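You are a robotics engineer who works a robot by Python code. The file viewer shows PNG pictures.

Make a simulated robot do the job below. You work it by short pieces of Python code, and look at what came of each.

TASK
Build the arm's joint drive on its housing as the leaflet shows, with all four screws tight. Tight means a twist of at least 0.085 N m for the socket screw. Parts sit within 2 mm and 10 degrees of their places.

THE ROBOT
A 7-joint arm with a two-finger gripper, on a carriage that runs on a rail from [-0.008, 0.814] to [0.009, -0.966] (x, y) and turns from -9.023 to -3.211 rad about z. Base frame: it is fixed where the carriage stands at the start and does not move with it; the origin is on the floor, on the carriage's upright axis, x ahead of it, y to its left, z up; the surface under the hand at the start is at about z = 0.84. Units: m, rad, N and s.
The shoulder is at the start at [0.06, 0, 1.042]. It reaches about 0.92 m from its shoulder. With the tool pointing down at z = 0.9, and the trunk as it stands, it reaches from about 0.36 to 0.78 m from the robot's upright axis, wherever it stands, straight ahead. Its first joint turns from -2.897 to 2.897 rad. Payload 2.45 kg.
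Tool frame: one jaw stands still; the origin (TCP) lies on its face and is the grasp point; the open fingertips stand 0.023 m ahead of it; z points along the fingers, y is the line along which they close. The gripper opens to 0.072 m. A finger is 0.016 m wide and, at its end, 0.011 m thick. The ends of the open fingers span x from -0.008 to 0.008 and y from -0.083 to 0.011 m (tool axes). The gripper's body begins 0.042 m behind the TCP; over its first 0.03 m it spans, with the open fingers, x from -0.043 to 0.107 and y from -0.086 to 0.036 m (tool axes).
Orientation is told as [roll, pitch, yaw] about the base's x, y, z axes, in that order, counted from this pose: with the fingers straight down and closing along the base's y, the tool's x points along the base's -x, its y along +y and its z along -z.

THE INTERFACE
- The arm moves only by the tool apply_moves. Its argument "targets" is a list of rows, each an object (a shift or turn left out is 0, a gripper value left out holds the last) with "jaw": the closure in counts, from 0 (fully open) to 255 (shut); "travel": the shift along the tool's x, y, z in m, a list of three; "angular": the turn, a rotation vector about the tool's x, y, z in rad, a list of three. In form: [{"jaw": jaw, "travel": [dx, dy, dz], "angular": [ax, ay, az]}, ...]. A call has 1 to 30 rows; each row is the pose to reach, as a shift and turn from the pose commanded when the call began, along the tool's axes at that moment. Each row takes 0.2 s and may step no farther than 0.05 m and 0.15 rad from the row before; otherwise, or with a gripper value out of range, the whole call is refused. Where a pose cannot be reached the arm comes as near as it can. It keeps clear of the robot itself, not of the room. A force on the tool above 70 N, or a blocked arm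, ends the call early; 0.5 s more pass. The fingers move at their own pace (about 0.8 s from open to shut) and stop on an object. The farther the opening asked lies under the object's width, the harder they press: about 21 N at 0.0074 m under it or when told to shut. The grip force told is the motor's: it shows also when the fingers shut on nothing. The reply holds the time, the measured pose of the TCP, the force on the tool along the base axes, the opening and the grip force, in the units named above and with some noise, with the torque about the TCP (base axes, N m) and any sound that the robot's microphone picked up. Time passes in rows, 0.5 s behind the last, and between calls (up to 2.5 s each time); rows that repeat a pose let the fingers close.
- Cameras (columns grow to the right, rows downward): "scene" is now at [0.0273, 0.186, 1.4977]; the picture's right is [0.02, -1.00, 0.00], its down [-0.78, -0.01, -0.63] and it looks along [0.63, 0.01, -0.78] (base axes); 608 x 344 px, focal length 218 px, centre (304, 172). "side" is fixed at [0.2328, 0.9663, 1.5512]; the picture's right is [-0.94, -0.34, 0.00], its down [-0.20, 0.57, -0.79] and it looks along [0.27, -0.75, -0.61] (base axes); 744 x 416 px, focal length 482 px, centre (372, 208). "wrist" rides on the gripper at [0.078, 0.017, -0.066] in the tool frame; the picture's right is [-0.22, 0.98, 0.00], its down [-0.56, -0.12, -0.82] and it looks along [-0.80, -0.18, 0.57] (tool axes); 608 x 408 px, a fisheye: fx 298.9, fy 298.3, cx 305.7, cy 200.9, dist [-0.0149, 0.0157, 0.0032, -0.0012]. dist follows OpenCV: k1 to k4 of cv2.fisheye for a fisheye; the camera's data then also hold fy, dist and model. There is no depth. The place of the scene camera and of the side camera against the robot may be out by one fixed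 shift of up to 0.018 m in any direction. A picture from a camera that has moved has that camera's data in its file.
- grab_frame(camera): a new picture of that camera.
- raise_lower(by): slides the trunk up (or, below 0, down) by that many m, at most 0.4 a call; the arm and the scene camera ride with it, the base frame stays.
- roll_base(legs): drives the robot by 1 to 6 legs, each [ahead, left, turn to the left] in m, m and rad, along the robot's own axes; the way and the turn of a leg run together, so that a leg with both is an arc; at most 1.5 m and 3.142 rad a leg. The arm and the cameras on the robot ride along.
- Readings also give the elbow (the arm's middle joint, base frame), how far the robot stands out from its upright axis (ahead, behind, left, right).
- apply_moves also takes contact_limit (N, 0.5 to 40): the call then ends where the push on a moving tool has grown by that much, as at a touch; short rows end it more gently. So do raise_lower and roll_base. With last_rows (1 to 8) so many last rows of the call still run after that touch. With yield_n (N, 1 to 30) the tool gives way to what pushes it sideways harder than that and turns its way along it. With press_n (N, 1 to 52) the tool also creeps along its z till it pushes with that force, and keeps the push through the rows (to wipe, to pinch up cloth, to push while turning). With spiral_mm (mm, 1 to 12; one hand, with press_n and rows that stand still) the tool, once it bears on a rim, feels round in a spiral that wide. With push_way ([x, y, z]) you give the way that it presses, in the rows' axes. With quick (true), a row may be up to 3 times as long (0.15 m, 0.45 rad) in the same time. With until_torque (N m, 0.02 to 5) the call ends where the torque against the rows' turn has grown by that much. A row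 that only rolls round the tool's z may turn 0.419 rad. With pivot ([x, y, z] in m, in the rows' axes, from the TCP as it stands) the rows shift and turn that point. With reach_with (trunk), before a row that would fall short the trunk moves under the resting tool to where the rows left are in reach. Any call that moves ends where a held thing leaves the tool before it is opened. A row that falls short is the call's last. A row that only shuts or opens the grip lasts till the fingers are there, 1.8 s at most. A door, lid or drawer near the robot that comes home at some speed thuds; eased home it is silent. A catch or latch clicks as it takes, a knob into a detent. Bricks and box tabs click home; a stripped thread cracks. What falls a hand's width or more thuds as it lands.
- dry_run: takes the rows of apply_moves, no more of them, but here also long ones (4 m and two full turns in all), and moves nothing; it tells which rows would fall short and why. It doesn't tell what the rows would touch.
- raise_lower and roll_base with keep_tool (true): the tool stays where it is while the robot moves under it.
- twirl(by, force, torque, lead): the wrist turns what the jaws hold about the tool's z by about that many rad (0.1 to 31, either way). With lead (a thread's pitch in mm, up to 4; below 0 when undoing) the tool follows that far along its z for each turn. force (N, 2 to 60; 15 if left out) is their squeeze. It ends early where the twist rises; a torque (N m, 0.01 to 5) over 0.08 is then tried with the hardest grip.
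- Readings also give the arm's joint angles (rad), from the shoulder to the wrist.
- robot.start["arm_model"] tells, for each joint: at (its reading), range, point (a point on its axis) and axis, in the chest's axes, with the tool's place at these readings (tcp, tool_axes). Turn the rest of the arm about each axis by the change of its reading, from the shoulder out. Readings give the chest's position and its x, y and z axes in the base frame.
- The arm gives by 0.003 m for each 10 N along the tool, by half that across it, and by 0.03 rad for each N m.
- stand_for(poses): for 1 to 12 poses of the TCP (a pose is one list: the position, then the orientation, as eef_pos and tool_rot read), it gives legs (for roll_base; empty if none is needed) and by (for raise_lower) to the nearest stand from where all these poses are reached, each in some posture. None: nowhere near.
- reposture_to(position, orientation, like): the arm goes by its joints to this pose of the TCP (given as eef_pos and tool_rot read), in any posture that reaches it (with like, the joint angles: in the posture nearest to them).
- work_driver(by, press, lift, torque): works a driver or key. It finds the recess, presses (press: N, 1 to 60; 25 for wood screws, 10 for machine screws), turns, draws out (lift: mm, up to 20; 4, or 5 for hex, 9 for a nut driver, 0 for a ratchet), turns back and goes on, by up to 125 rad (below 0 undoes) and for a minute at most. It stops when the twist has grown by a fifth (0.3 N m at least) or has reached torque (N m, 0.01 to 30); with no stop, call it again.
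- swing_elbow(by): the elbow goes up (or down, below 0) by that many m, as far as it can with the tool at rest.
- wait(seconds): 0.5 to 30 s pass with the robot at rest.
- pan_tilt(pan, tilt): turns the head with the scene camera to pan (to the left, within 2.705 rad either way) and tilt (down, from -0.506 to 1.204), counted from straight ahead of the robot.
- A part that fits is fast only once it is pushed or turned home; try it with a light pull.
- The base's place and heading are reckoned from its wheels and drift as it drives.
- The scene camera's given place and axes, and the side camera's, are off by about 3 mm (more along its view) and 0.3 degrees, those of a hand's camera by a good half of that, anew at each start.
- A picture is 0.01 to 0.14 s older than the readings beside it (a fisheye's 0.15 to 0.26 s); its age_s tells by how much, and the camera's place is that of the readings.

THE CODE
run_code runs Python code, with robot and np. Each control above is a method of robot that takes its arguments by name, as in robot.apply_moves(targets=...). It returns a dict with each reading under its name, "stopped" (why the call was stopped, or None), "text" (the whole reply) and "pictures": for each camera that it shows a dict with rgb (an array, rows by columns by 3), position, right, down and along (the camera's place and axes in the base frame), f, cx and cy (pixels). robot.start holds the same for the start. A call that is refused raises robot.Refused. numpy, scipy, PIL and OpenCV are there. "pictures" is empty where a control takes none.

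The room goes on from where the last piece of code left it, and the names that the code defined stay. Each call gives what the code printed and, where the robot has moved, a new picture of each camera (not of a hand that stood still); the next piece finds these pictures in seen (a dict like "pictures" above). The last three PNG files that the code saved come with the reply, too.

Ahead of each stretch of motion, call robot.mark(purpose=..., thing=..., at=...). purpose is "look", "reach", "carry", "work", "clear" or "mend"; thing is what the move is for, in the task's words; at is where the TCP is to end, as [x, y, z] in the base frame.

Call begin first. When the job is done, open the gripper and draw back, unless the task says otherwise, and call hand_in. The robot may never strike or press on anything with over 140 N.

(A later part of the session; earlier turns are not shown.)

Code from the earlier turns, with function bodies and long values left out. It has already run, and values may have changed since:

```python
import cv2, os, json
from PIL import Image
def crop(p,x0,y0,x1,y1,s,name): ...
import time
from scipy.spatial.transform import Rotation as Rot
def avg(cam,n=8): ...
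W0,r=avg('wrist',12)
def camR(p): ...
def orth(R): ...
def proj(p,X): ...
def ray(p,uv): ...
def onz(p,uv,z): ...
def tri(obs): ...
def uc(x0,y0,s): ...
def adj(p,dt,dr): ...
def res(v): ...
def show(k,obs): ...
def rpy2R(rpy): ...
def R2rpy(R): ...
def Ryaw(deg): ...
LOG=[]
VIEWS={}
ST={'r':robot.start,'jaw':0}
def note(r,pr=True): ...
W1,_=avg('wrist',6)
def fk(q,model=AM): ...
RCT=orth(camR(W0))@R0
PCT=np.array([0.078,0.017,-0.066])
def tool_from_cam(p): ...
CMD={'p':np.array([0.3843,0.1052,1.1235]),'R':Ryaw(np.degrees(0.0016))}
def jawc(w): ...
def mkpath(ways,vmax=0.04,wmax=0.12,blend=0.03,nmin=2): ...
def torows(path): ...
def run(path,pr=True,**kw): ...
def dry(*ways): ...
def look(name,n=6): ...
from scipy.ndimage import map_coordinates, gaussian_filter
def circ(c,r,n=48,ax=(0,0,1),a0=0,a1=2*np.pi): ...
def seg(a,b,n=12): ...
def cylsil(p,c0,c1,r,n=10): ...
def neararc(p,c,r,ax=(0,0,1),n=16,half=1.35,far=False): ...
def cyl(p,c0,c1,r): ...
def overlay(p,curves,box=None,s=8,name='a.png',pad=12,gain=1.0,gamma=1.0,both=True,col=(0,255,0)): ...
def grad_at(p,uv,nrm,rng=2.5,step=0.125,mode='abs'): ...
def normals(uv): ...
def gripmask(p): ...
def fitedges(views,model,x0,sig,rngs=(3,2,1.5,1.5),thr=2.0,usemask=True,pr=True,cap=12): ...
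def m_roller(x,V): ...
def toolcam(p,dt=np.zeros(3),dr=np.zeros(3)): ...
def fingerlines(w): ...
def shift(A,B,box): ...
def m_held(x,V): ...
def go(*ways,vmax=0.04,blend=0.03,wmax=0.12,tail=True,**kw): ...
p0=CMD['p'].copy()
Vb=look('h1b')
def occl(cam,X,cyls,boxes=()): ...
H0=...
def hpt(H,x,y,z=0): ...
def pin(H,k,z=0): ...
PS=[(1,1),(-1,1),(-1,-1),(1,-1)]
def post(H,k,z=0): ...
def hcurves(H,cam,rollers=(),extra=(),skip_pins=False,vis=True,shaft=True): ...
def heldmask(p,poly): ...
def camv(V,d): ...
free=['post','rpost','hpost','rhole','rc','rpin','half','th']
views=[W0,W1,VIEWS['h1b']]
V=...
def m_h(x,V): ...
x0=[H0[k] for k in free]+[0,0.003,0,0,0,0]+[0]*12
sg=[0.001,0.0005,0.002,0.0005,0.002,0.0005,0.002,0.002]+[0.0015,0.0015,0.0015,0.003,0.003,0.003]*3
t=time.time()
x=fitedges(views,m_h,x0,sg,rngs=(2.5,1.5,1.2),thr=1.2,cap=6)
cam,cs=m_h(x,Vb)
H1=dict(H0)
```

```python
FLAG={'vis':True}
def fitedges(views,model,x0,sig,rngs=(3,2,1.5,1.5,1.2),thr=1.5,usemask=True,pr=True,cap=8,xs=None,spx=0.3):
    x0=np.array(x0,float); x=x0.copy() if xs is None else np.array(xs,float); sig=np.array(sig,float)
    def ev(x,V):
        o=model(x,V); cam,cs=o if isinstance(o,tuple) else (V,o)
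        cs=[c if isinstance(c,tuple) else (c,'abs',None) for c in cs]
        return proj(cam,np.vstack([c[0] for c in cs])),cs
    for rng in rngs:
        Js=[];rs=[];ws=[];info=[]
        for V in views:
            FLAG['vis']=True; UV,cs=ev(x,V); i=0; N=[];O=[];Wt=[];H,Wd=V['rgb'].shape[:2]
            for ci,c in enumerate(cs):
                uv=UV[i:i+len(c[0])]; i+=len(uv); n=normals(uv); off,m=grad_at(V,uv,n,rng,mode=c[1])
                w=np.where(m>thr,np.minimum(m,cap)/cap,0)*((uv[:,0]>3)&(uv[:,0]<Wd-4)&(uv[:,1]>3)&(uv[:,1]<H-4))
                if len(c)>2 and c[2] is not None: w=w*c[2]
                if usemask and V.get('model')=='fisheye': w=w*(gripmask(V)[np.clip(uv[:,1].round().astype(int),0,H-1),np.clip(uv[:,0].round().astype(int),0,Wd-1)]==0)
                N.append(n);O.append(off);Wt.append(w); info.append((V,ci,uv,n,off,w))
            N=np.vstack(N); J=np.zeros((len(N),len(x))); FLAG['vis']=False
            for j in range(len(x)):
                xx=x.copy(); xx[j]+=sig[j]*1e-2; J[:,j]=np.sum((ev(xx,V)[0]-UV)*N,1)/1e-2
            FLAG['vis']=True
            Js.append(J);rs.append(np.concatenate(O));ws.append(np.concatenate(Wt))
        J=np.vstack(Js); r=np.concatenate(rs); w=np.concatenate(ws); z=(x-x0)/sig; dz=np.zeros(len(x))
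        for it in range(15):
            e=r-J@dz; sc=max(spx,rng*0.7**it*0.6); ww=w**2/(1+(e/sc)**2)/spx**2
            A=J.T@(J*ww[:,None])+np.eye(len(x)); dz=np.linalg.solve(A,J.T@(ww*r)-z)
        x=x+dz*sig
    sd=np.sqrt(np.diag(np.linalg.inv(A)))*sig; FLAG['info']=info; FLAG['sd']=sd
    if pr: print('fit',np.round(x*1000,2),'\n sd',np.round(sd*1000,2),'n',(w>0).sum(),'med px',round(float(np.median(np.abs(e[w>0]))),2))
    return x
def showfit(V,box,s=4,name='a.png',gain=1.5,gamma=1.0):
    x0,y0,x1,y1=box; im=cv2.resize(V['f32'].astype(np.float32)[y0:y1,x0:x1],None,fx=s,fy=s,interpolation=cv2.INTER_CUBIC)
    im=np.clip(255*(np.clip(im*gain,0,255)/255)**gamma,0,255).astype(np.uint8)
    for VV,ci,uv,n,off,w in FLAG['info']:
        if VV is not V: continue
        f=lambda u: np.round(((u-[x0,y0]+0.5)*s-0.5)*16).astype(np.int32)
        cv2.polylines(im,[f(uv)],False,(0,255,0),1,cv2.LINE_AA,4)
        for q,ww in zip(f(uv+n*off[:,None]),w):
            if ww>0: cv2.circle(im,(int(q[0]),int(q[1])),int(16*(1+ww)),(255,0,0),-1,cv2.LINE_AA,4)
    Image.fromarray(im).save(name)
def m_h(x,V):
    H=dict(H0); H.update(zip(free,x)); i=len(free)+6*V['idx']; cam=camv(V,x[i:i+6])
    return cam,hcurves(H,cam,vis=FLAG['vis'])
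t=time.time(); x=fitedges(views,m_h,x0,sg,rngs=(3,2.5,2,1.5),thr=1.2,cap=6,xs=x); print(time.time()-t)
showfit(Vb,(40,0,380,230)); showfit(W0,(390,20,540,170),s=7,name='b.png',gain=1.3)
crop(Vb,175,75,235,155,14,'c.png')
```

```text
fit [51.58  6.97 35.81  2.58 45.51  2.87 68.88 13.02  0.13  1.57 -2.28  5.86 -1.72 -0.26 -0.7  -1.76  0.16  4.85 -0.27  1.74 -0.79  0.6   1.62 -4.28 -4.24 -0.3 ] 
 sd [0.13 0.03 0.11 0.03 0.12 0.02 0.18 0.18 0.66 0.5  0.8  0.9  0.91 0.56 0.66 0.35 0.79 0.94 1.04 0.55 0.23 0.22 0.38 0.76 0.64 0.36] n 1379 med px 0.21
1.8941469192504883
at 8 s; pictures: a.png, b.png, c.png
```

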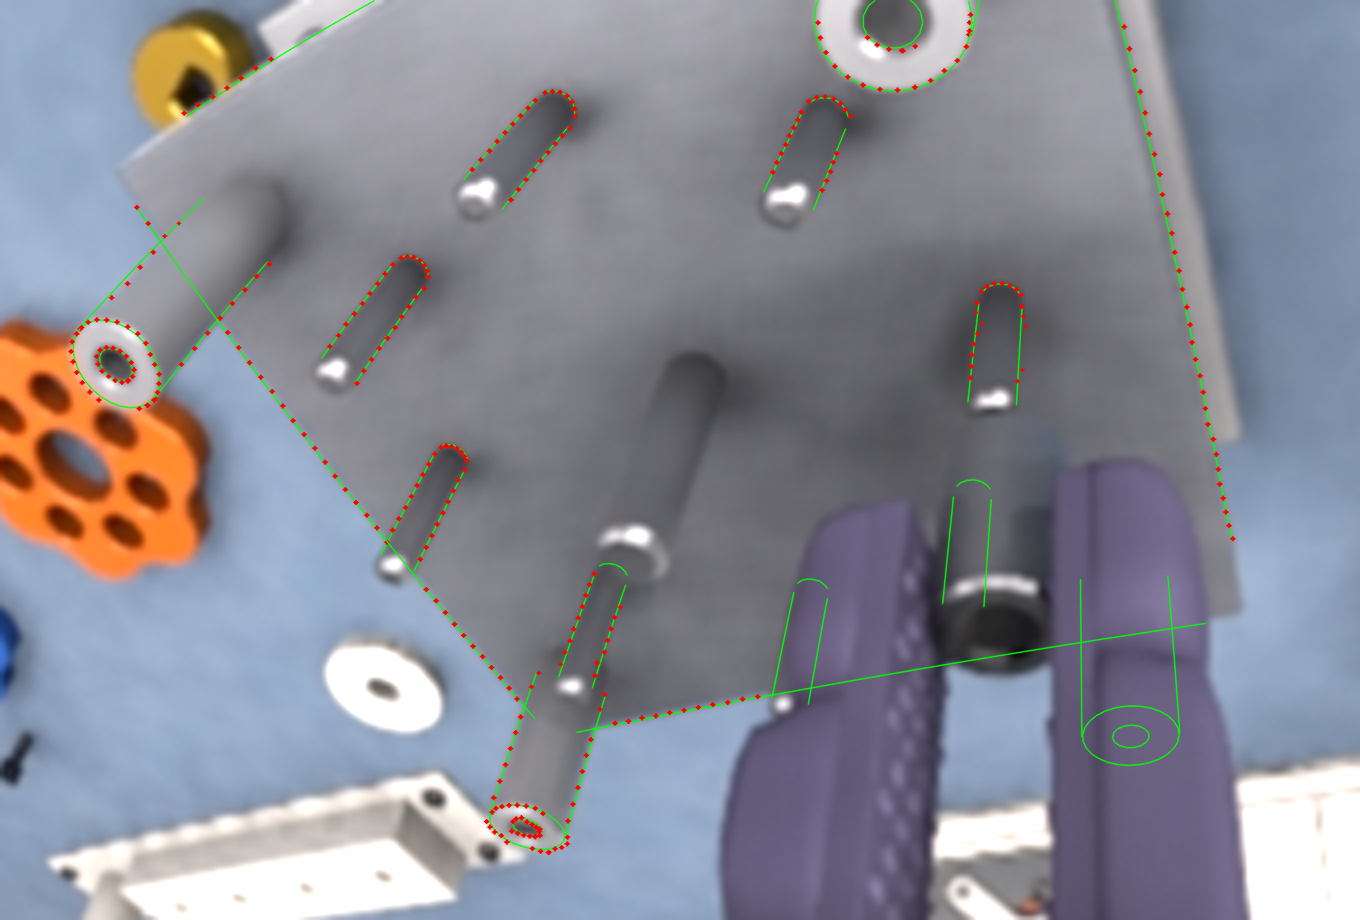

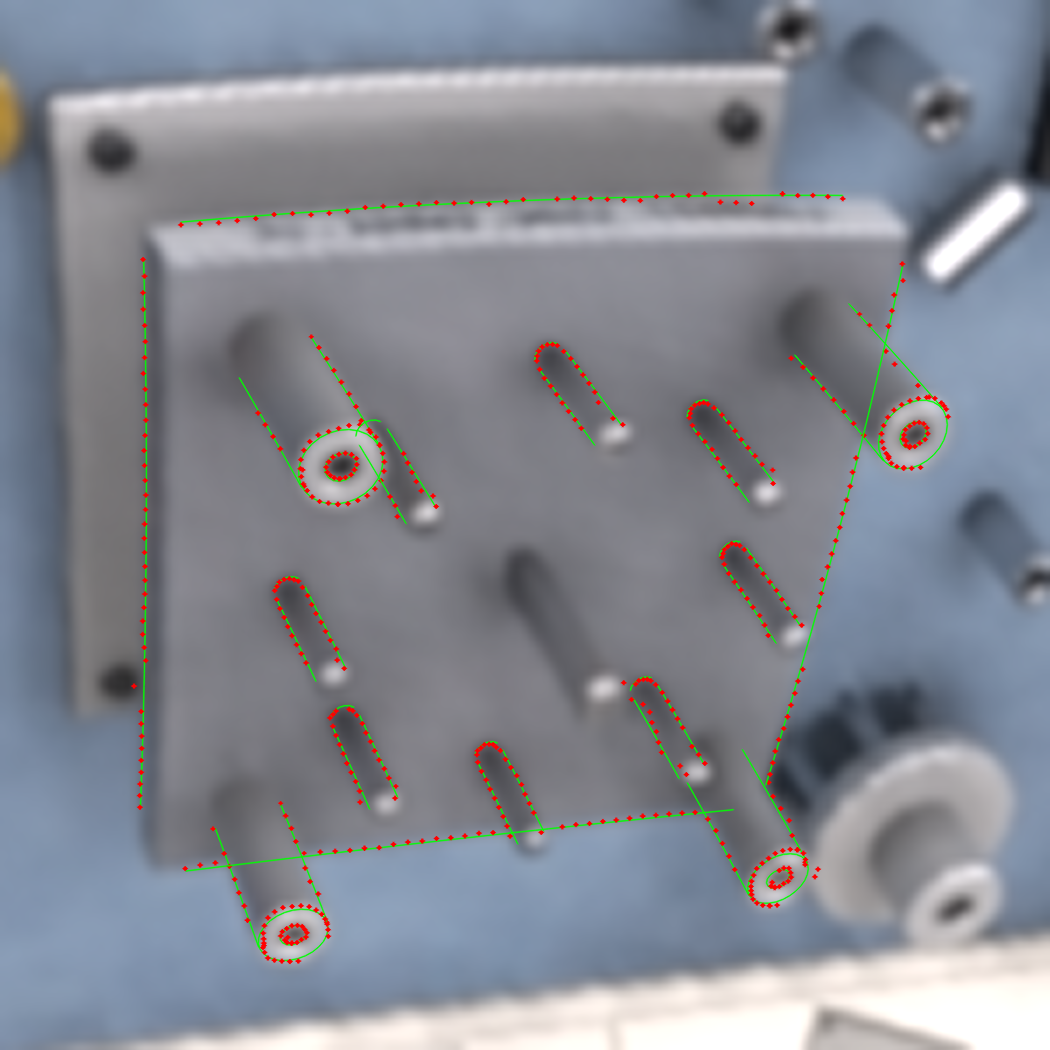

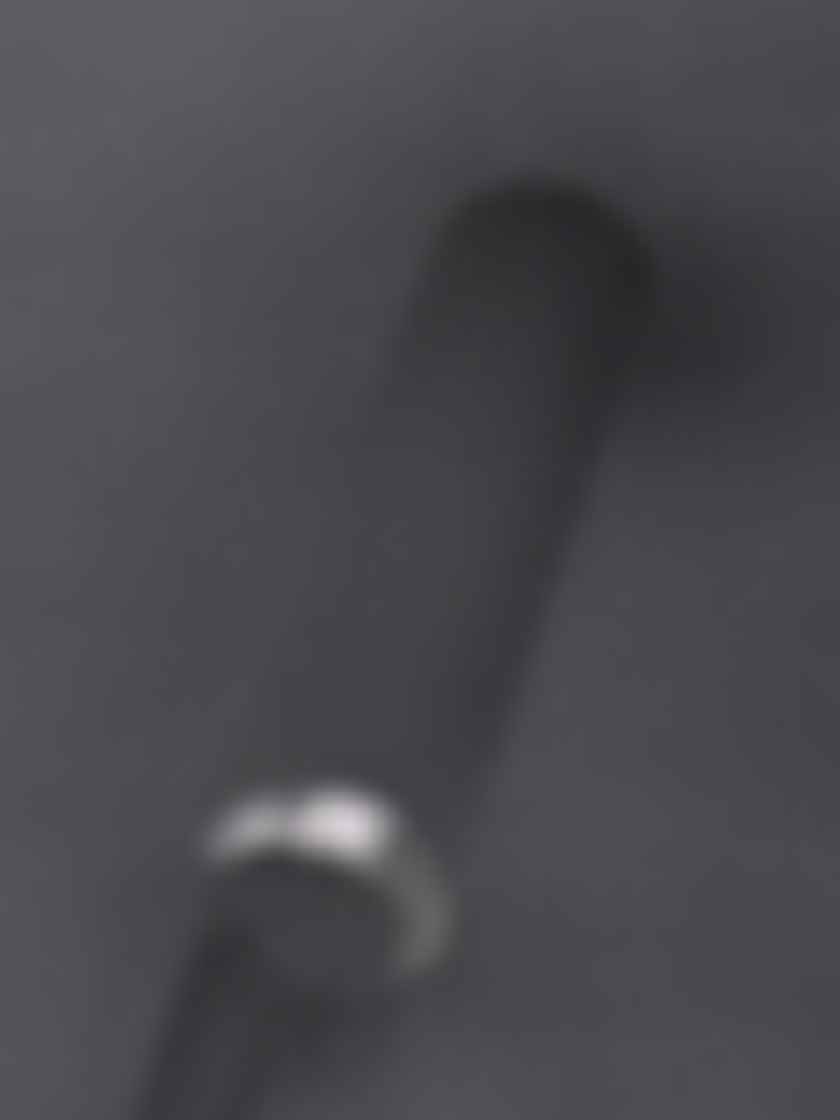

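```python
H0.update(zip(free,x)); H0.update(th=0.012,hpin=0.026)
def locate(V,rollers=(),extra=(),more=None,pr=True,xs=None,H=None,rngs=(4,3,2,1.5,1.2),**kw):
    H=H or H0
    def m(x,V):
        cam=camv(V,x); cs=hcurves(H,cam,rollers=rollers,extra=extra,vis=FLAG['vis'],**kw)
        return cam,cs+(more(cam) if more else [])
    x=fitedges([V],m,np.zeros(6),[0.002,0.002,0.002,0.004,0.004,0.004],rngs=rngs,thr=1.2,cap=6,pr=pr,xs=xs)
    cam=camv(V,x); cam['rgb']=V['rgb']; cam['f32']=V['f32']; V['loc']=cam; V['tool']=tool_from_cam(cam)
    if pr: print('tool in housing frame',V['tool'][0],R2rpy(V['tool'][1]))
    return cam
cam=locate(Vb)
tp,tR=Vb['tool']; print('pin top in tool',tR.T@(pin(H0,2,0.026)-tp))
T=toolcam(VIEWS['r7d'])
BL=np.array([-0.5,0,0.8])
def m_held(x,V):
    c0=np.array([x[0],x[1],x[2]]); c1=c0-[0,0,x[4]]
    return cylsil(V,c0-[0,0,0.002],c1+[0,0,0.001],x[3],14)+[neararc(V,c0-[0,0,0.0005],x[3],half=1.5),neararc(V,c1+[0,0,0.0005],x[3],far=True,half=1.5)]
for zz in (0.036,0.037,0.038):
    xh=fitedges([T],m_held,[0,-0.0075,zz,0.007,0.026],[0.002,0.002,0.00001,0.001,0.002],rngs=(2,1.5,1.2,1.2),thr=1)
showfit(T,(256,90,317,177),s=10,gain=2)
crop(Vb,256,90,317,177,10,'b.png')
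A=np.hstack([cv2.resize(np.clip(q['f32'][90:177,256:317]*2.5,0,255).astype(np.uint8),None,fx=10,fy=10,interpolation=cv2.INTER_CUBIC) for q in (T,Vb)]); Image.fromarray(A).save('b.png')
```

```text
fit [-1.04  0.52  1.37 -4.83 -5.67  0.77] 
 sd [0.1  0.11 0.11 0.79 0.65 0.4 ] n 332 med px 0.23
tool in housing frame [0.5366 0.1341 0.9744] [-0.0038 -0.0049 -0.0064]
pin top in tool [-0.0016 -0.0094  0.048 ]
fit [ 0.62 -7.62 36.    6.81 25.85] 
 sd [0.13 0.05 0.01 0.09 0.19] n 35 med px 0.09
fit [-0.14 -7.86 37.    6.88 26.1 ] 
 sd [0.13 0.05 0.01 0.09 0.19] n 36 med px 0.1
fit [-0.9  -8.1  38.    6.94 26.34] 
 sd [0.13 0.05 0.01 0.09 0.19] n 36 med px 0.1
at 8 s; pictures: a.png, b.png
```

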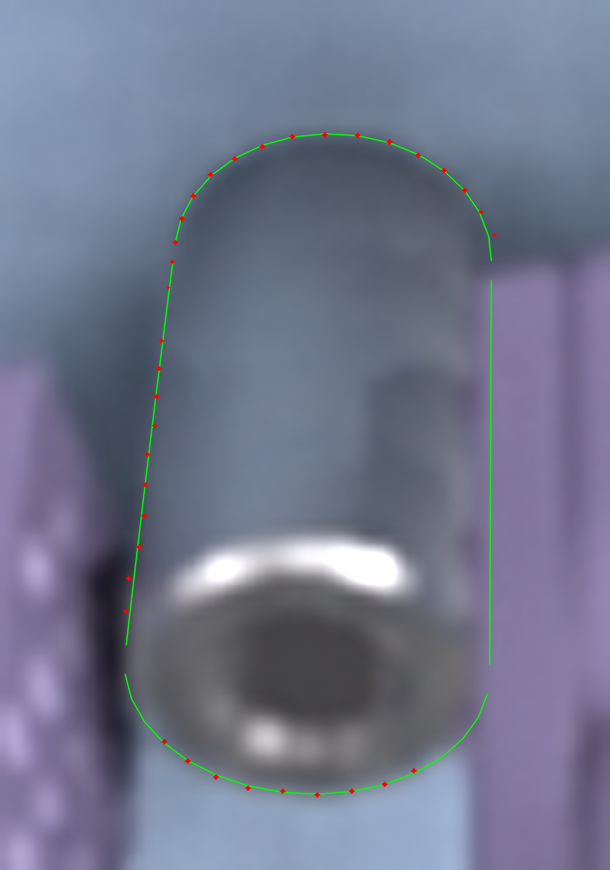

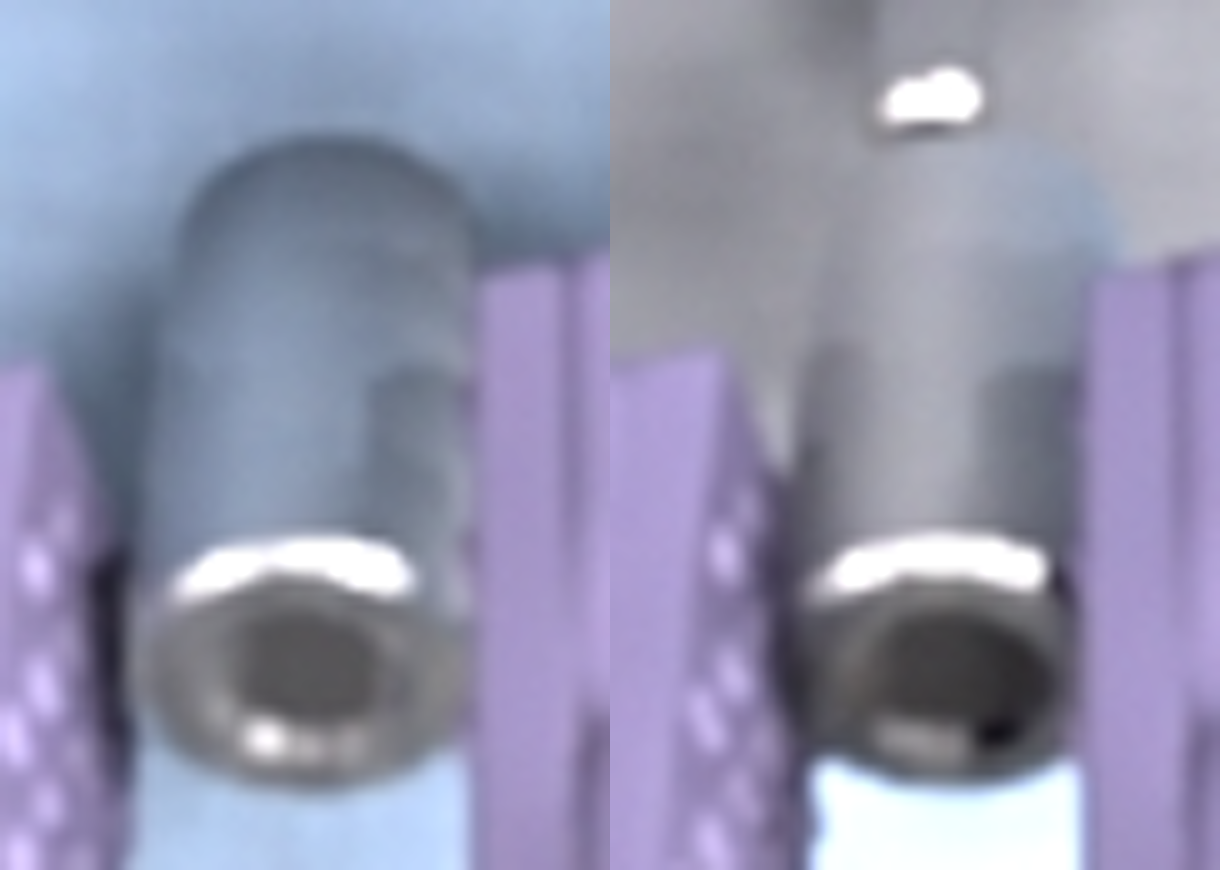

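```python
Vb,_=avg('wrist',20); VIEWS['h1c']=Vb; heldmask(Vb,[[265,98],[315,98],[315,175],[265,175]]); cam=locate(Vb)
T=toolcam(Vb); T.pop('gm'); T.pop('sm')
def m_held(x,V):
    c0=np.array([x[0],x[1],x[2]]); c1=c0-[0,0,x[4]]
    return cylsil(V,c0-[0,0,0.002],c0+[0,0,-0.012],x[3],14)+[neararc(V,c0-[0,0,0.0005],x[3],half=1.5),neararc(V,c1+[0,0,0.0005],x[3],far=True,half=0.9)]
for zz in (0.036,0.037,0.038):
    xh=fitedges([T],m_held,[0,-0.0065,zz,0.0069,0.026],[0.002,0.002,0.00001,0.00002,0.0002],rngs=(2,1.5,1.2,1.2),thr=0.5,cap=3)
showfit(T,(256,90,317,177),s=10,gain=2.5)
tp,tR=Vb['tool']; print('pin top in tool',tR.T@(pin(H0,2,0.026)-tp))
```

```text
fit [-0.82  0.58  1.62 -4.2  -4.41 -0.24] 
 sd [0.09 0.11 0.11 0.76 0.64 0.38] n 333 med px 0.24
tool in housing frame [0.5367 0.1341 0.9746] [-0.0032 -0.0036 -0.0074]
fit [ 0.4  -6.37 36.    6.89 25.67] 
 sd [0.11 0.06 0.01 0.02 0.11] n 28 med px 0.13
fit [-0.44 -6.66 37.    6.89 25.88] 
 sd [0.09 0.05 0.01 0.02 0.09] n 29 med px 0.12
fit [-0.07 -6.23 38.    6.9  25.98] 
 sd [0.1  0.07 0.01 0.02 0.16] n 19 med px 0.41
pin top in tool [-0.0015 -0.0094  0.0481]
at 8 s; pictures: a.png
```

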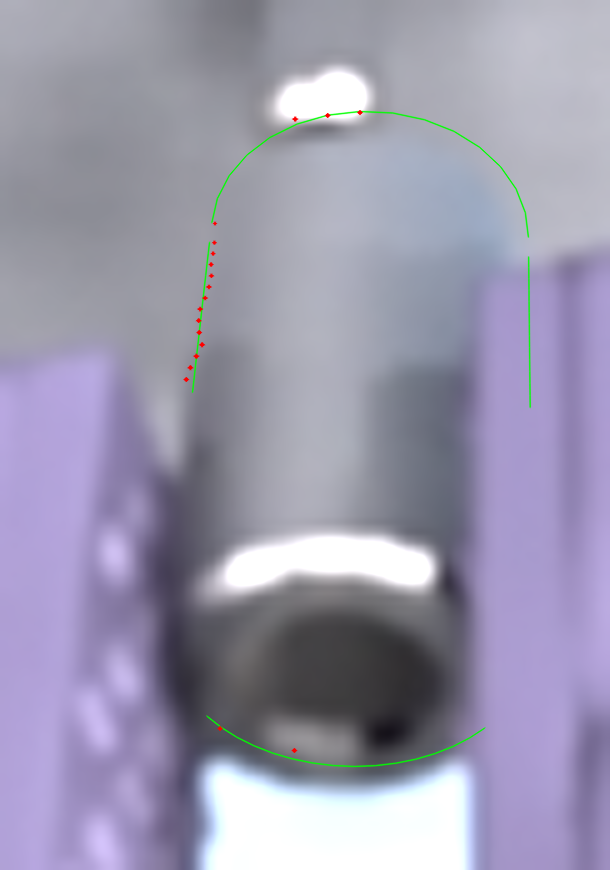

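```python
robot.mark(purpose='carry',thing='roller onto its pin',at=[0.540,0.132,0.9375])
p0=CMD['p'].copy(); d=np.array([0.0012,-0.0028,0])
path=[(p0+d*f+[0,0,-z],CMD['R'],255) for f,z in ((0.6,0.003),(1,0.007),(1,0.011),(1,0.016),(1,0.021),(1,0.026),(1,0.031),(1,0.035),(1,0.038),(1,0.040))]
r=run(path,contact_limit=6)
V=look('i1'); heldmask(V,[[265,98],[315,98],[315,175],[265,175]])
cam=locate(V); tp,tR=V['tool']; print('pin foot in tool',tR.T@(pin(H0,2,0)-tp))
showfit(V,(40,0,380,280))
```

```text
t 10.7 pos [0.5392, 0.132, 0.9369] rot [-0.001, 0.002, -0.008] F [-2.9, 0.7, 0.6] T [0.01, 0.05, 0.01] w 0.0128 20.9 STOP: stopped in row 10: the force on the tool changed by as much as was asked; the commanded pose now lies on the row's line, as far along as the tool got
   | joints allow a turn about the tool's z of: [5.411, -3.316] | stopped in row 10: the force on the tool changed by as much as was asked; the commanded pose now lies on the row's line, as far along as the tool got
i1 cmd [0.5392 0.132  0.9369] [0. 0. 0.] cam-> [0.5389 0.1308 0.9375] [-0.001   0.0023 -0.0085] fk [ 0.5414 -0.0649 -0.1042] [ 0.0003  0.0023 -0.0059] chest [-0.0018, 0.1981, 1.0427]
fit [-1.43  0.54  0.01 -1.49 -4.01  2.33] 
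 sd [0.05 0.05 0.06 0.54 0.5  0.28] n 292 med px 0.24
tool in housing frame [0.5378 0.1314 0.9379] [-0.0025 -0.0018 -0.0062]
pin foot in tool [-0.0005 -0.0068  0.0374]
at 11 s; pictures: scene, wrist, side, a.png
```

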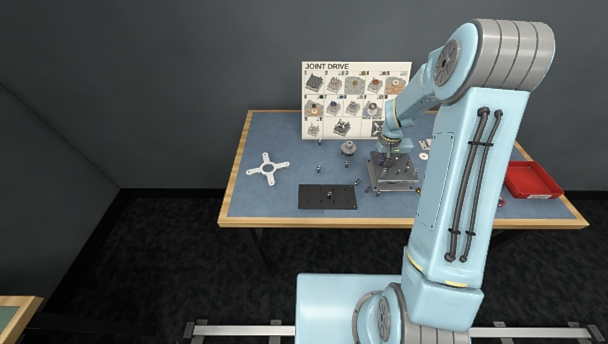

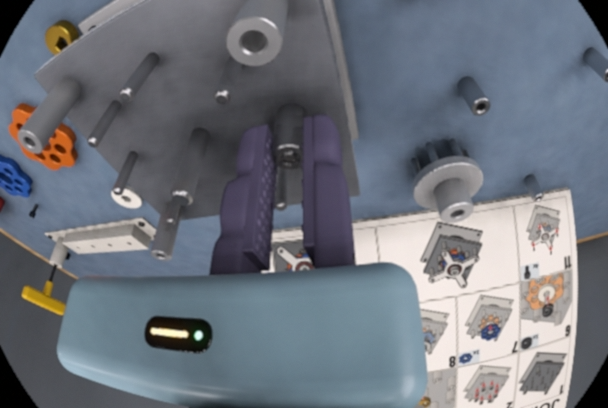

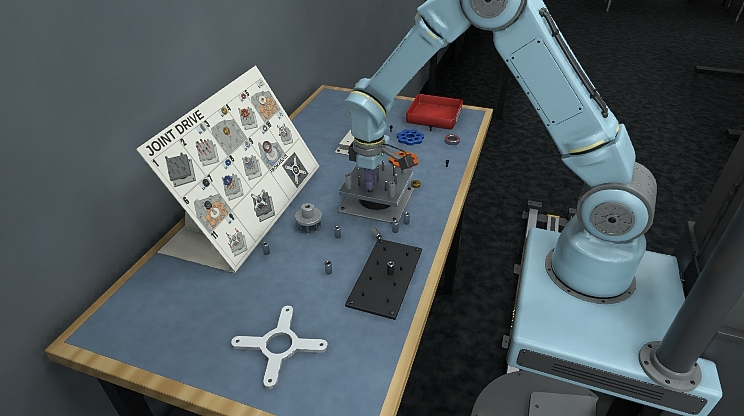

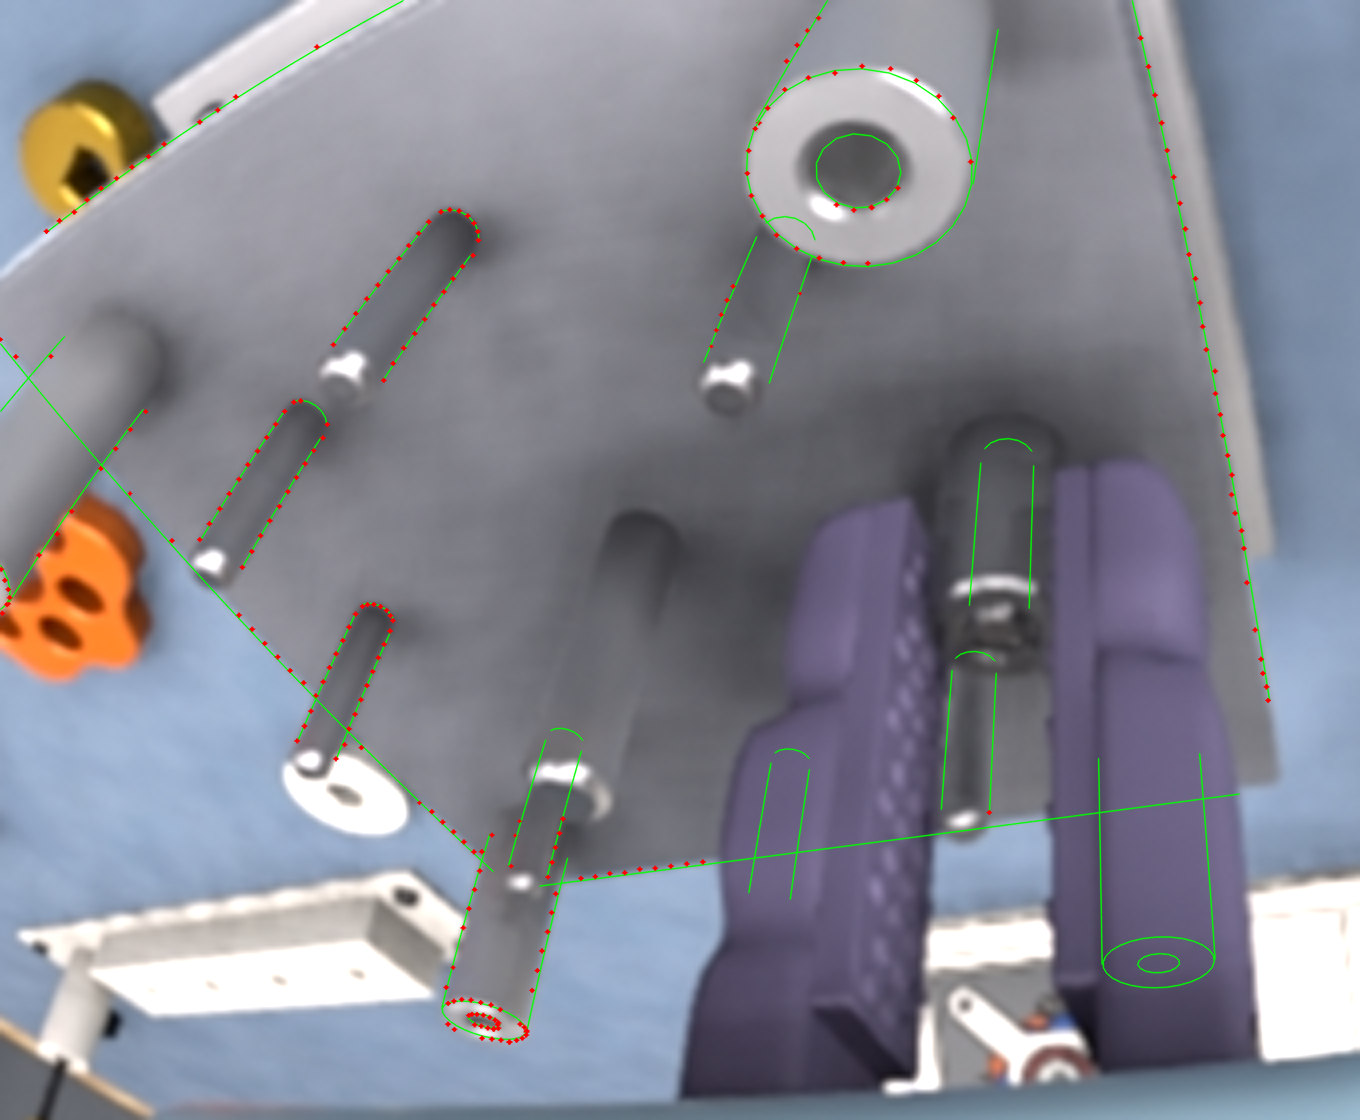

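```python
EP={'i':1}   # log index from which the base has stood still
def meas(l):
    fp,fR=fk(l['joint angles']); m=[np.array(l['eef_pos'],float),fp]
    m.append(l['cam'][0] if 'cam' in l else np.full(3,np.nan)); return np.array(m)
def fused(l=None):
    l=l or LOG[-1]; ok=[q for q in LOG[EP['i']:] if q.get('cmd') is not None and np.linalg.norm(q['ft_force'])<2.5][-25:]
    off=np.nanmean([q['cmd'][0]-meas(q) for q in ok],0); e=meas(l)+off; w=np.array([1,1.5,0.7])[:,None]*np.isfinite(e)
    return np.nansum(e*w,0)/w.sum(0)
def run(path,pr=True,**kw):
    for i in range(0,len(path),30):
        part=path[i:i+30]; start=(CMD['p'].copy(),CMD['R'].copy(),ST['jaw'])
        r=robot.apply_moves(targets=torows(part),**kw); note(r,pr)
        if 'wrist' in r['pictures']: LOG[-1]['cam']=tool_from_cam(r['pictures']['wrist'])
        LOG[-1]['cmd']=None
        if r['stopped'] or kw.get('press_n') or kw.get('yield_n'):
            import re; m=re.search(r'row (\d+)',r['stopped'] or ''); k=int(m.group(1))-1 if m else len(part)-1
            ST['jaw']=int(round(part[k][2])); f=fused()
            if kw.get('press_n') or kw.get('yield_n') or 'row\'s line' not in r['stopped']:
                CMD['p']=f; CMD['R']=part[k][1] if not kw.get('yield_n') else rpy2R(r['tool_rot'])
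            else:
                A_=([start]+list(part))[k]; B_=part[k]; d=B_[0]-A_[0]
                u=(f-A_[0])@d/(d@d) if d@d>1e-8 else 1.0
                CMD['p']=A_[0]+d*min(u,1); CMD['R']=A_[1]@Rot.from_rotvec(Rot.from_matrix(A_[1].T@B_[1]).as_rotvec()*np.clip(u,0,1)).as_matrix()
            if r['stopped']: return r
        else:
            ST['jaw']=int(round(part[-1][2])); CMD['p']=part[-1][0].copy(); CMD['R']=part[-1][1].copy(); LOG[-1]['cmd']=(CMD['p'].copy(),CMD['R'].copy())
    return r
def note(r,pr=True):
    ST['r']=r; LOG.append({k:v for k,v in r.items() if k!='pictures'})
    if pr: print('t',r['time_s'],'pos',r['eef_pos'],'rot',r['tool_rot'],'F',r['ft_force'],'T',r['ft_torque'],'w',r['width'],r['finger_force'],'STOP:',(r['stopped'] or '')[:200])
    extra=[l for l in r['text'].split('\n') if l.split(':')[0] not in ('time_s','eef_pos','tool_rot','ft_force','ft_torque','width','finger_force','joint angles','elbow','trunk travel left (down, up)','robot x, y, heading','stands out','chest position','chest axes','head pan, tilt',"joints allow a turn about the tool's z of") and l!=r['stopped']]
    if pr and extra: print('   |',' | '.join(extra))
    return r
def look(name,n=8):
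    p,_=avg('wrist',n); p['cmd']=(CMD['p'].copy(),CMD['R'].copy()); p['rd']=LOG[-1]; VIEWS[name]=p
    # camera pose from the fused tool pose
    f=fused(); 
    if LOG[-1].get('cmd') is not None: f=0.65*f+0.35*CMD['p']
    tR=orth(tool_from_cam(p)[1]+rpy2R(LOG[-1]['tool_rot'])+fk(LOG[-1]['joint angles'])[1])
    p['raw']={k:p[k] for k in ('position','right','down','along')}; p['fp']=(f,tR)
    p['position']=f+tR@PCT; p['right'],p['down'],p['along']=RCT@tR.T
    print(name,'cmd',CMD['p'],'fused',f,R2rpy(tR))
    return p
print(fused())
CMD['p']=np.array([0.5402,0.1322,0.9382])
def release(w,shift=0.001,up=0.03):
    p=CMD['p']+CMD['R'][:,1]*shift
    return [(CMD['p'].copy(),CMD['R'],jawc(w)),(p,CMD['R'],jawc(w))]
def go_after(pre,*ways,vmax=0.04,blend=0.03,wmax=0.12,**kw):
    keep=(CMD['p'].copy(),CMD['R'].copy(),ST['jaw'])
    CMD['p'],CMD['R'],ST['jaw']=pre[-1][0].copy(),pre[-1][1].copy(),pre[-1][2]
    path=mkpath(ways,vmax=vmax,blend=blend,wmax=wmax); CMD['p'],CMD['R'],ST['jaw']=keep
    (pa,Ra,ja),(pb,Rb,jb)=path[-2],path[-1]; dq=Rot.from_matrix(Rb.T@Ra).as_rotvec()
    path=path[:-1]+[(pb+(pa-pb)*f,Rb@Rot.from_rotvec(dq*f).as_matrix(),jb) for f in (0.12,0.0)]
    return run(list(pre)+path,**kw)
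robot.mark(purpose='clear',thing='roller on its pin',at=[0.540,0.133,0.975])
run(release(0.024))
robot.mark(purpose='reach',thing='second roller',at=[0.577,0.242,0.878])
p0=CMD['p'].copy()
r=go((p0+[0,0,0.05],None),([0.565,0.215,0.985],None),([0.577,0.2425,0.915],None))
V=look('r3a')
crop(V,100,0,460,280,4,'a.png')
```

```text
code20:8: RuntimeWarning: Mean of empty slice
  off=np.nanmean([q['cmd'][0]-meas(q) for q in ok],0); e=meas(l)+off; w=np.array([1,1.5,0.7])[:,None]*np.isfinite(e)
[0.5404 0.1322 0.9378]
t 11.6 pos [0.5393, 0.1324, 0.9368] rot [0.001, 0.002, 0.002] F [0.3, 1.0, 0.1] T [0.01, 0.0, 0.03] w 0.0243 0.1 STOP: 
t 13.6 pos [0.5783, 0.2426, 0.9138] rot [0.001, 0.002, 0.003] F [0.2, -0.3, -0.1] T [-0.03, -0.01, -0.02] w 0.0243 0.1 STOP: 
r3a cmd [0.577  0.2425 0.915 ] fused [0.5779 0.2428 0.9147] [0.0003 0.0022 0.0028]
at 14 s; pictures: scene, wrist, side, a.png
```

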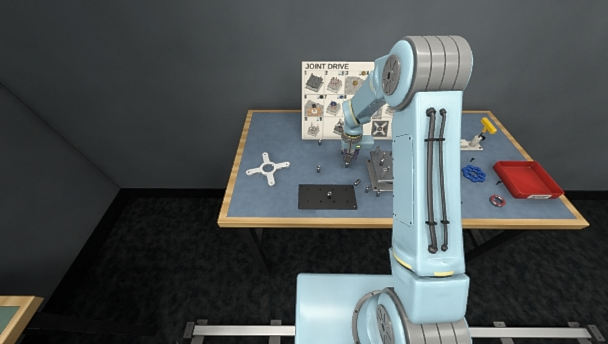

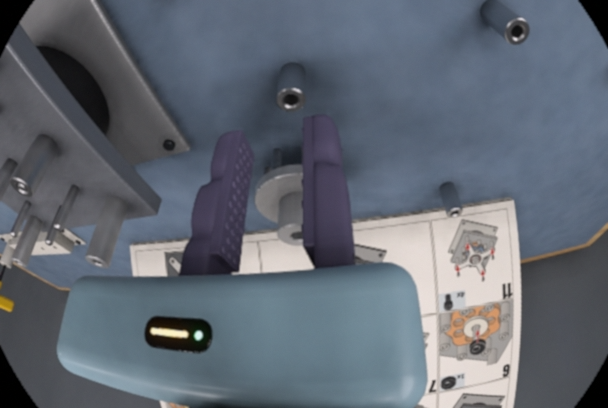

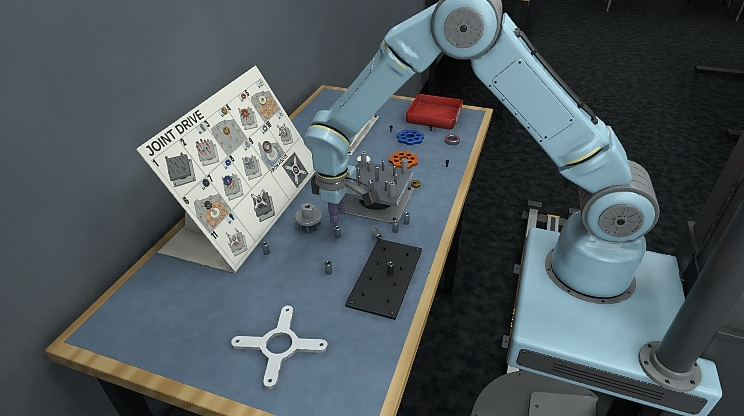

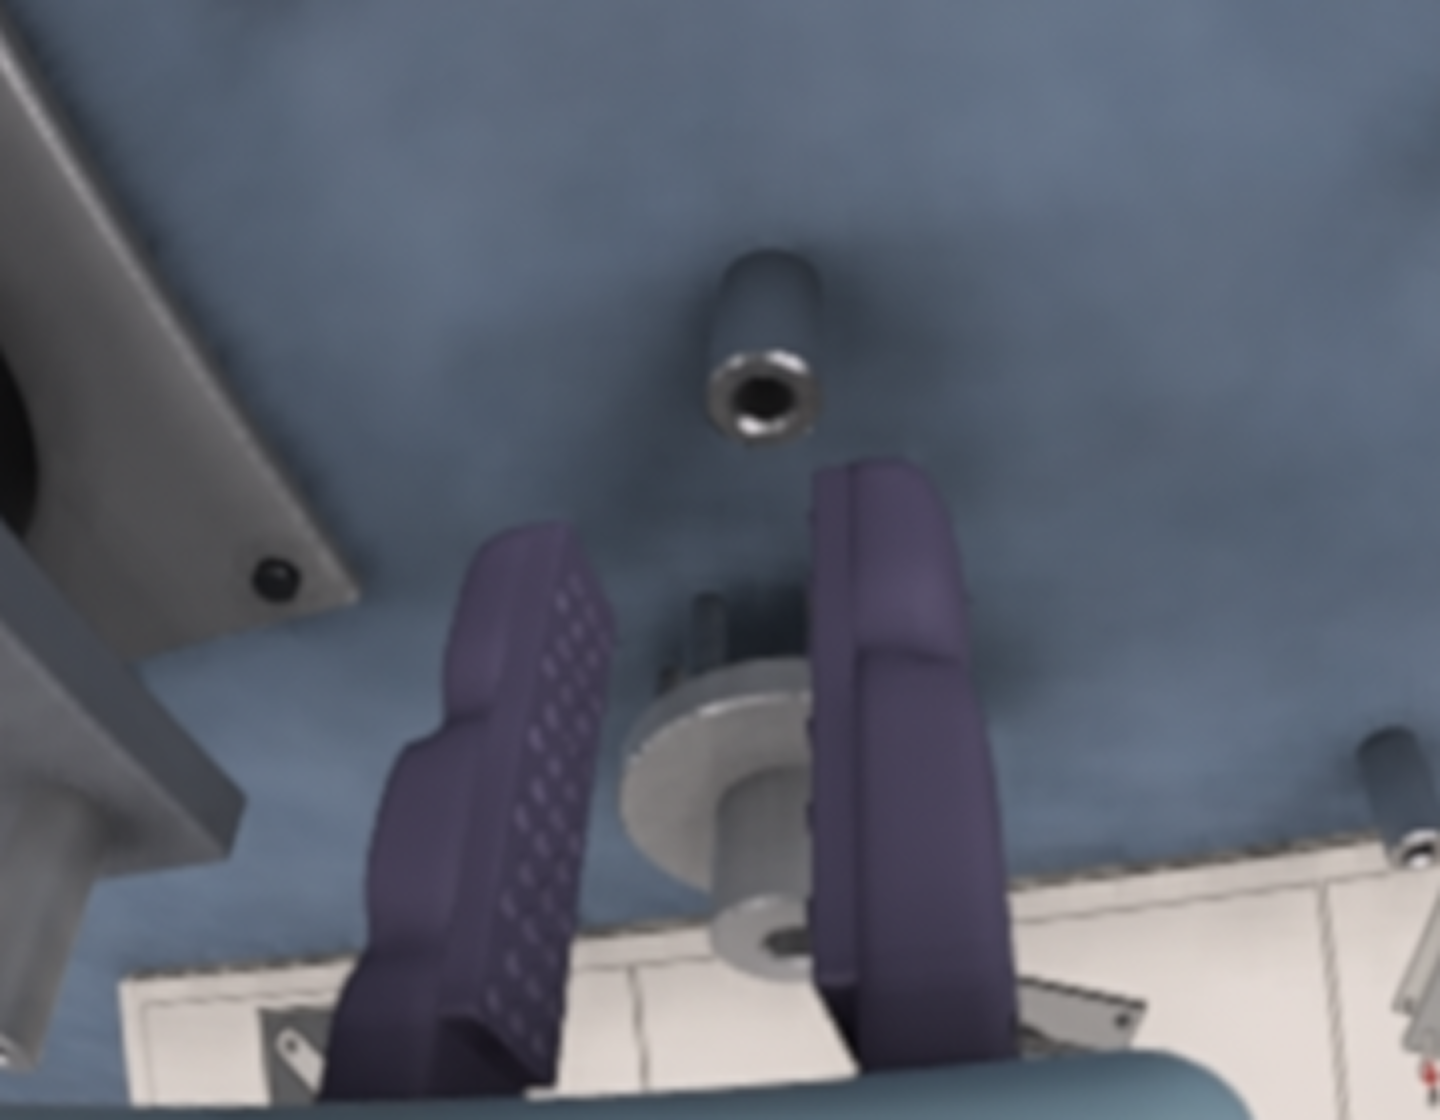

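```python
def m_roller(x,V):
    c0=np.array([x[0],x[1],x[2]]); c1=c0+[0,0,x[4]]
    return cylsil(V,c0+[0,0,0.002],c1-[0,0,0.001],x[3],14)+[neararc(V,c0+[0,0,0.0005],x[3],half=1.5),(neararc(V,c1-[0,0,0.0005],x[3],far=True,half=1.5),'abs')]
def fit_roller(V,g,z0=0.841,name='a.png'):
    # coarse search on the dark bore, then edges
    best=None; gr=V['f32'].mean(2)
    for dx in np.arange(-0.005,0.0051,0.0004):
        for dy in np.arange(-0.005,0.0051,0.0004):
            c=np.array([g[0]+dx,g[1]+dy,z0+0.026])
            u=proj(V,np.vstack([circ(c-[0,0,0.0005],0.0015,9)[:8],circ(c,0.0045,17)[:16]])); val=map_coordinates(gr,[u[:,1],u[:,0]],order=1)
            s=np.mean(np.minimum(val[8:],110))-val[:8].mean()
            if best is None or s>best[0]: best=(s,c)
    c=best[1]; print('bore',c)
    x=fitedges([V],m_roller,[c[0],c[1],z0,0.0069,0.026],[0.001,0.001,0.00005,0.00005,0.0001],rngs=(2,1.5,1.2),thr=0.8,cap=4)
    u=proj(V,[[x[0],x[1],z0+0.013]])[0].astype(int); showfit(V,(max(u[0]-30,0),max(u[1]-40,0),u[0]+30,u[1]+40),s=8,name=name,gain=1.8)
    return x[:2]
def grasp_delta(V,centre,tool_off):
    f,tR=V['fp']; return np.array(centre)-CMD['R']@np.array(tool_off)-f
xy=fit_roller(V,[0.577,0.2345])
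d=grasp_delta(V,[xy[0],xy[1],0.841],[0,-0.0078,0.037]); print(d)
assert np.linalg.norm(d[:2])<0.005
p=CMD['p']+d
path=mkpath([(p,None,jawc(0.022))],vmax=0.02)
r=run(path+[(p,CMD['R'],jawc(0.022)),(p,CMD['R'],255)])
V=look('r3b')
overlay(V,[np.array([[0.588,0.095,0.845]]),np.array([[0.588,0.095,0.862]])],box=(0,60,220,260),s=4,gain=2,name='b.png')
```

```text
bore [0.5764 0.2355 0.867 ]
fit [577.67 235.39 841.     6.84  25.97] 
 sd [0.07 0.04 0.05 0.03 0.09] n 43 med px 0.15
[-0.0003  0.0004 -0.0367]
t 15.5 pos [0.5764, 0.2417, 0.8791] rot [-0.001, 0.004, -0.007] F [-0.6, 1.1, 0.4] T [0.0, 0.02, 0.0] w 0.0127 20.9 STOP: 
   | mean force: [0.24, 0.26, -0.17]
r3b cmd [0.5767 0.2429 0.8783] fused [0.5765 0.2423 0.879 ] [-0.0005  0.0033 -0.0065]
b.png box (0, 60, 220, 260) s 4
at 16 s; pictures: scene, wrist, side, a.png, b.png
```

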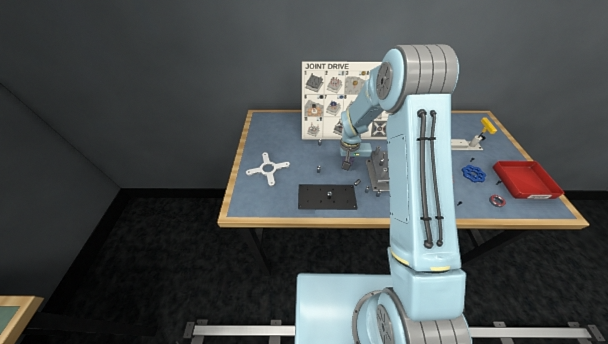

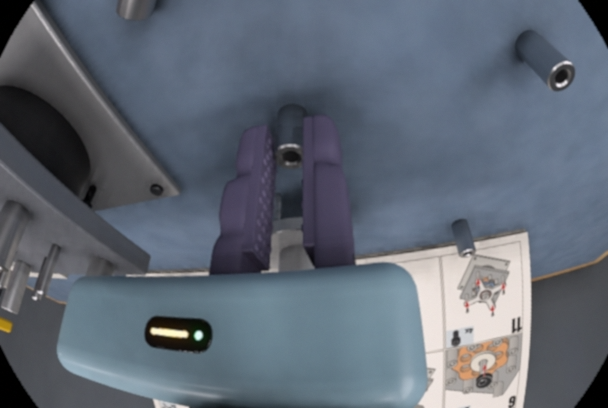

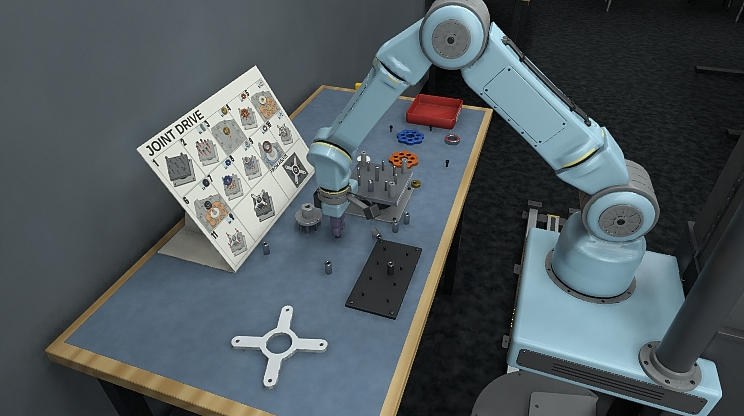

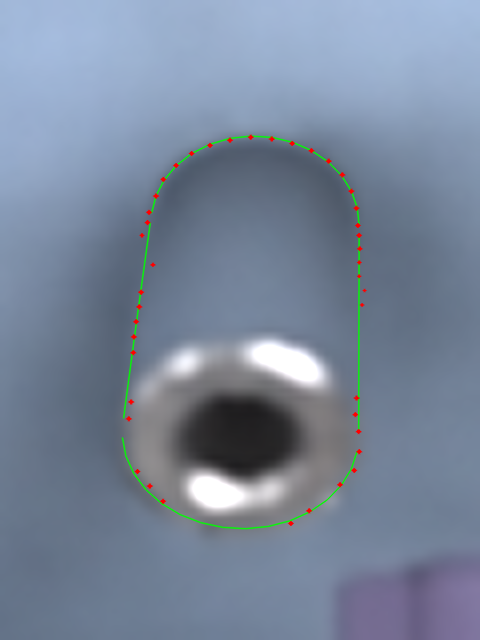

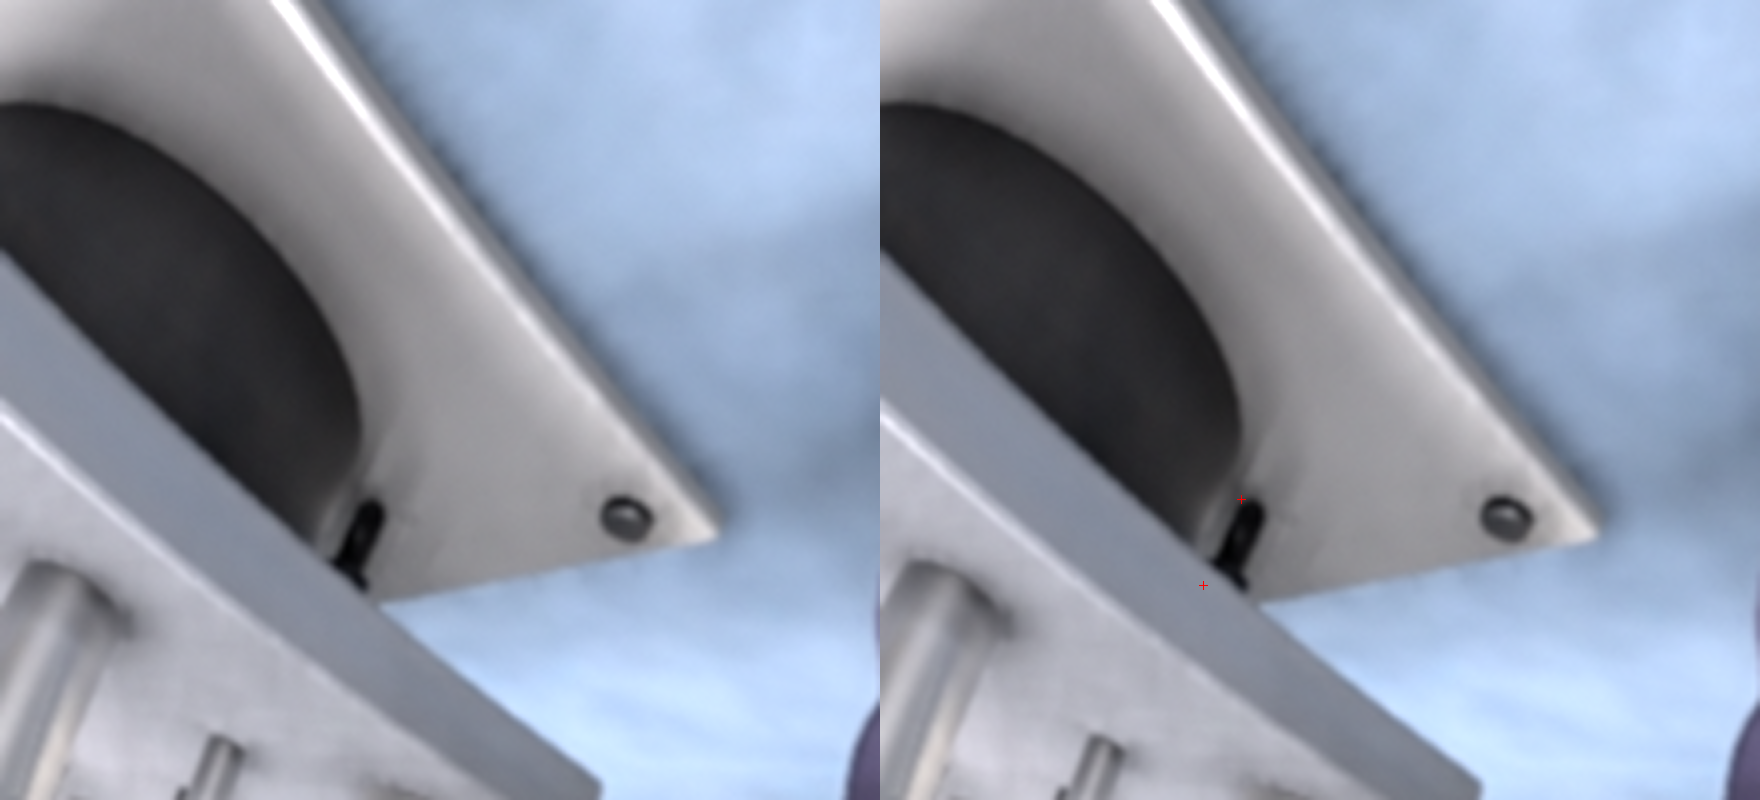

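```python
OFF={'h':np.array([0.0023,0.0008,0.0004])}   # cmd frame minus housing frame
HM=[[262,96],[315,96],[315,178],[262,178]]
ROLL={2}
def fit_held_roller(V,z=0.037,name='b.png'):
    T=toolcam(V); T.pop('gm',None); T.pop('sm',None)
    def m(x,V):
        c0=np.array([x[0],x[1],x[2]]); c1=c0-[0,0,0.026]
        return cylsil(V,c0-[0,0,0.002],c0+[0,0,-0.012],0.0069,14)+[neararc(V,c0-[0,0,0.0005],0.0069,half=1.5),neararc(V,c1+[0,0,0.0005],0.0069,far=True,half=0.9)]
    x=fitedges([T],m,[0,-0.0066,z],[0.0015,0.0002,0.0008],rngs=(3,2,1.5,1.2),thr=0.5,cap=3)
    showfit(T,(256,85,317,185),s=8,gain=2.5,name=name); return x
def hover_pose(k,R,foot,h=0.009): return pin(H0,k,0.026+h)+OFF['h']-R@np.array(foot)
def loc_h(name,mask=HM,**kw):
    V=look(name)
    if mask is not None: heldmask(V,mask)
    kw.setdefault('rollers',ROLL); kw.setdefault('xs',np.r_[-OFF['h'],0,0,0])
    locate(V,**kw); print('cmd-vis',CMD['p']-V['tool'][0]); showfit(V,(40,0,520,260),s=3); return V
robot.mark(purpose='carry',thing='roller onto its pin',at=list(hover_pose(1,Ryaw(15),[0,-0.0066,0.037],-0.026)))
R=Ryaw(15); ph=hover_pose(1,R,[0,-0.0066,0.037]); p0=CMD['p'].copy()
r=go((p0+[0,0,0.06],None),([0.575,0.205,0.992],Ryaw(6)),(ph+[0,0.012,0.018],R),(ph,R))
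V=loc_h('h2'); foot=fit_held_roller(V)
tp,tR=V['tool']; print('pin top in tool',tR.T@(pin(H0,1,0.026)-tp))
```

```text
t 17.6 pos [0.5709, 0.1182, 0.9739] rot [0.0, -0.002, 0.259] F [-0.4, 0.1, -0.8] T [0.02, 0.0, 0.04] w 0.0127 20.8 STOP: 
h2 cmd [0.5712 0.1186 0.9729] fused [0.5713 0.1187 0.9735] [ 0.0001 -0.0017  0.2588]
fit [-2.14  0.5   1.96 -2.64 -3.13 -1.18] 
 sd [0.23 0.23 0.19 1.24 1.57 0.93] n 212 med px 0.18
tool in housing frame [0.5694 0.1189 0.9757] [-0.0033 -0.004   0.2576]
cmd-vis [ 0.0018 -0.0003 -0.0028]
fit [-1.63 -6.5  38.31] 
 sd [0.2  0.08 0.21] n 33 med px 0.1
pin top in tool [ 0.0009 -0.0073  0.0492]
at 18 s; pictures: scene, wrist, side, a.png, b.png
```

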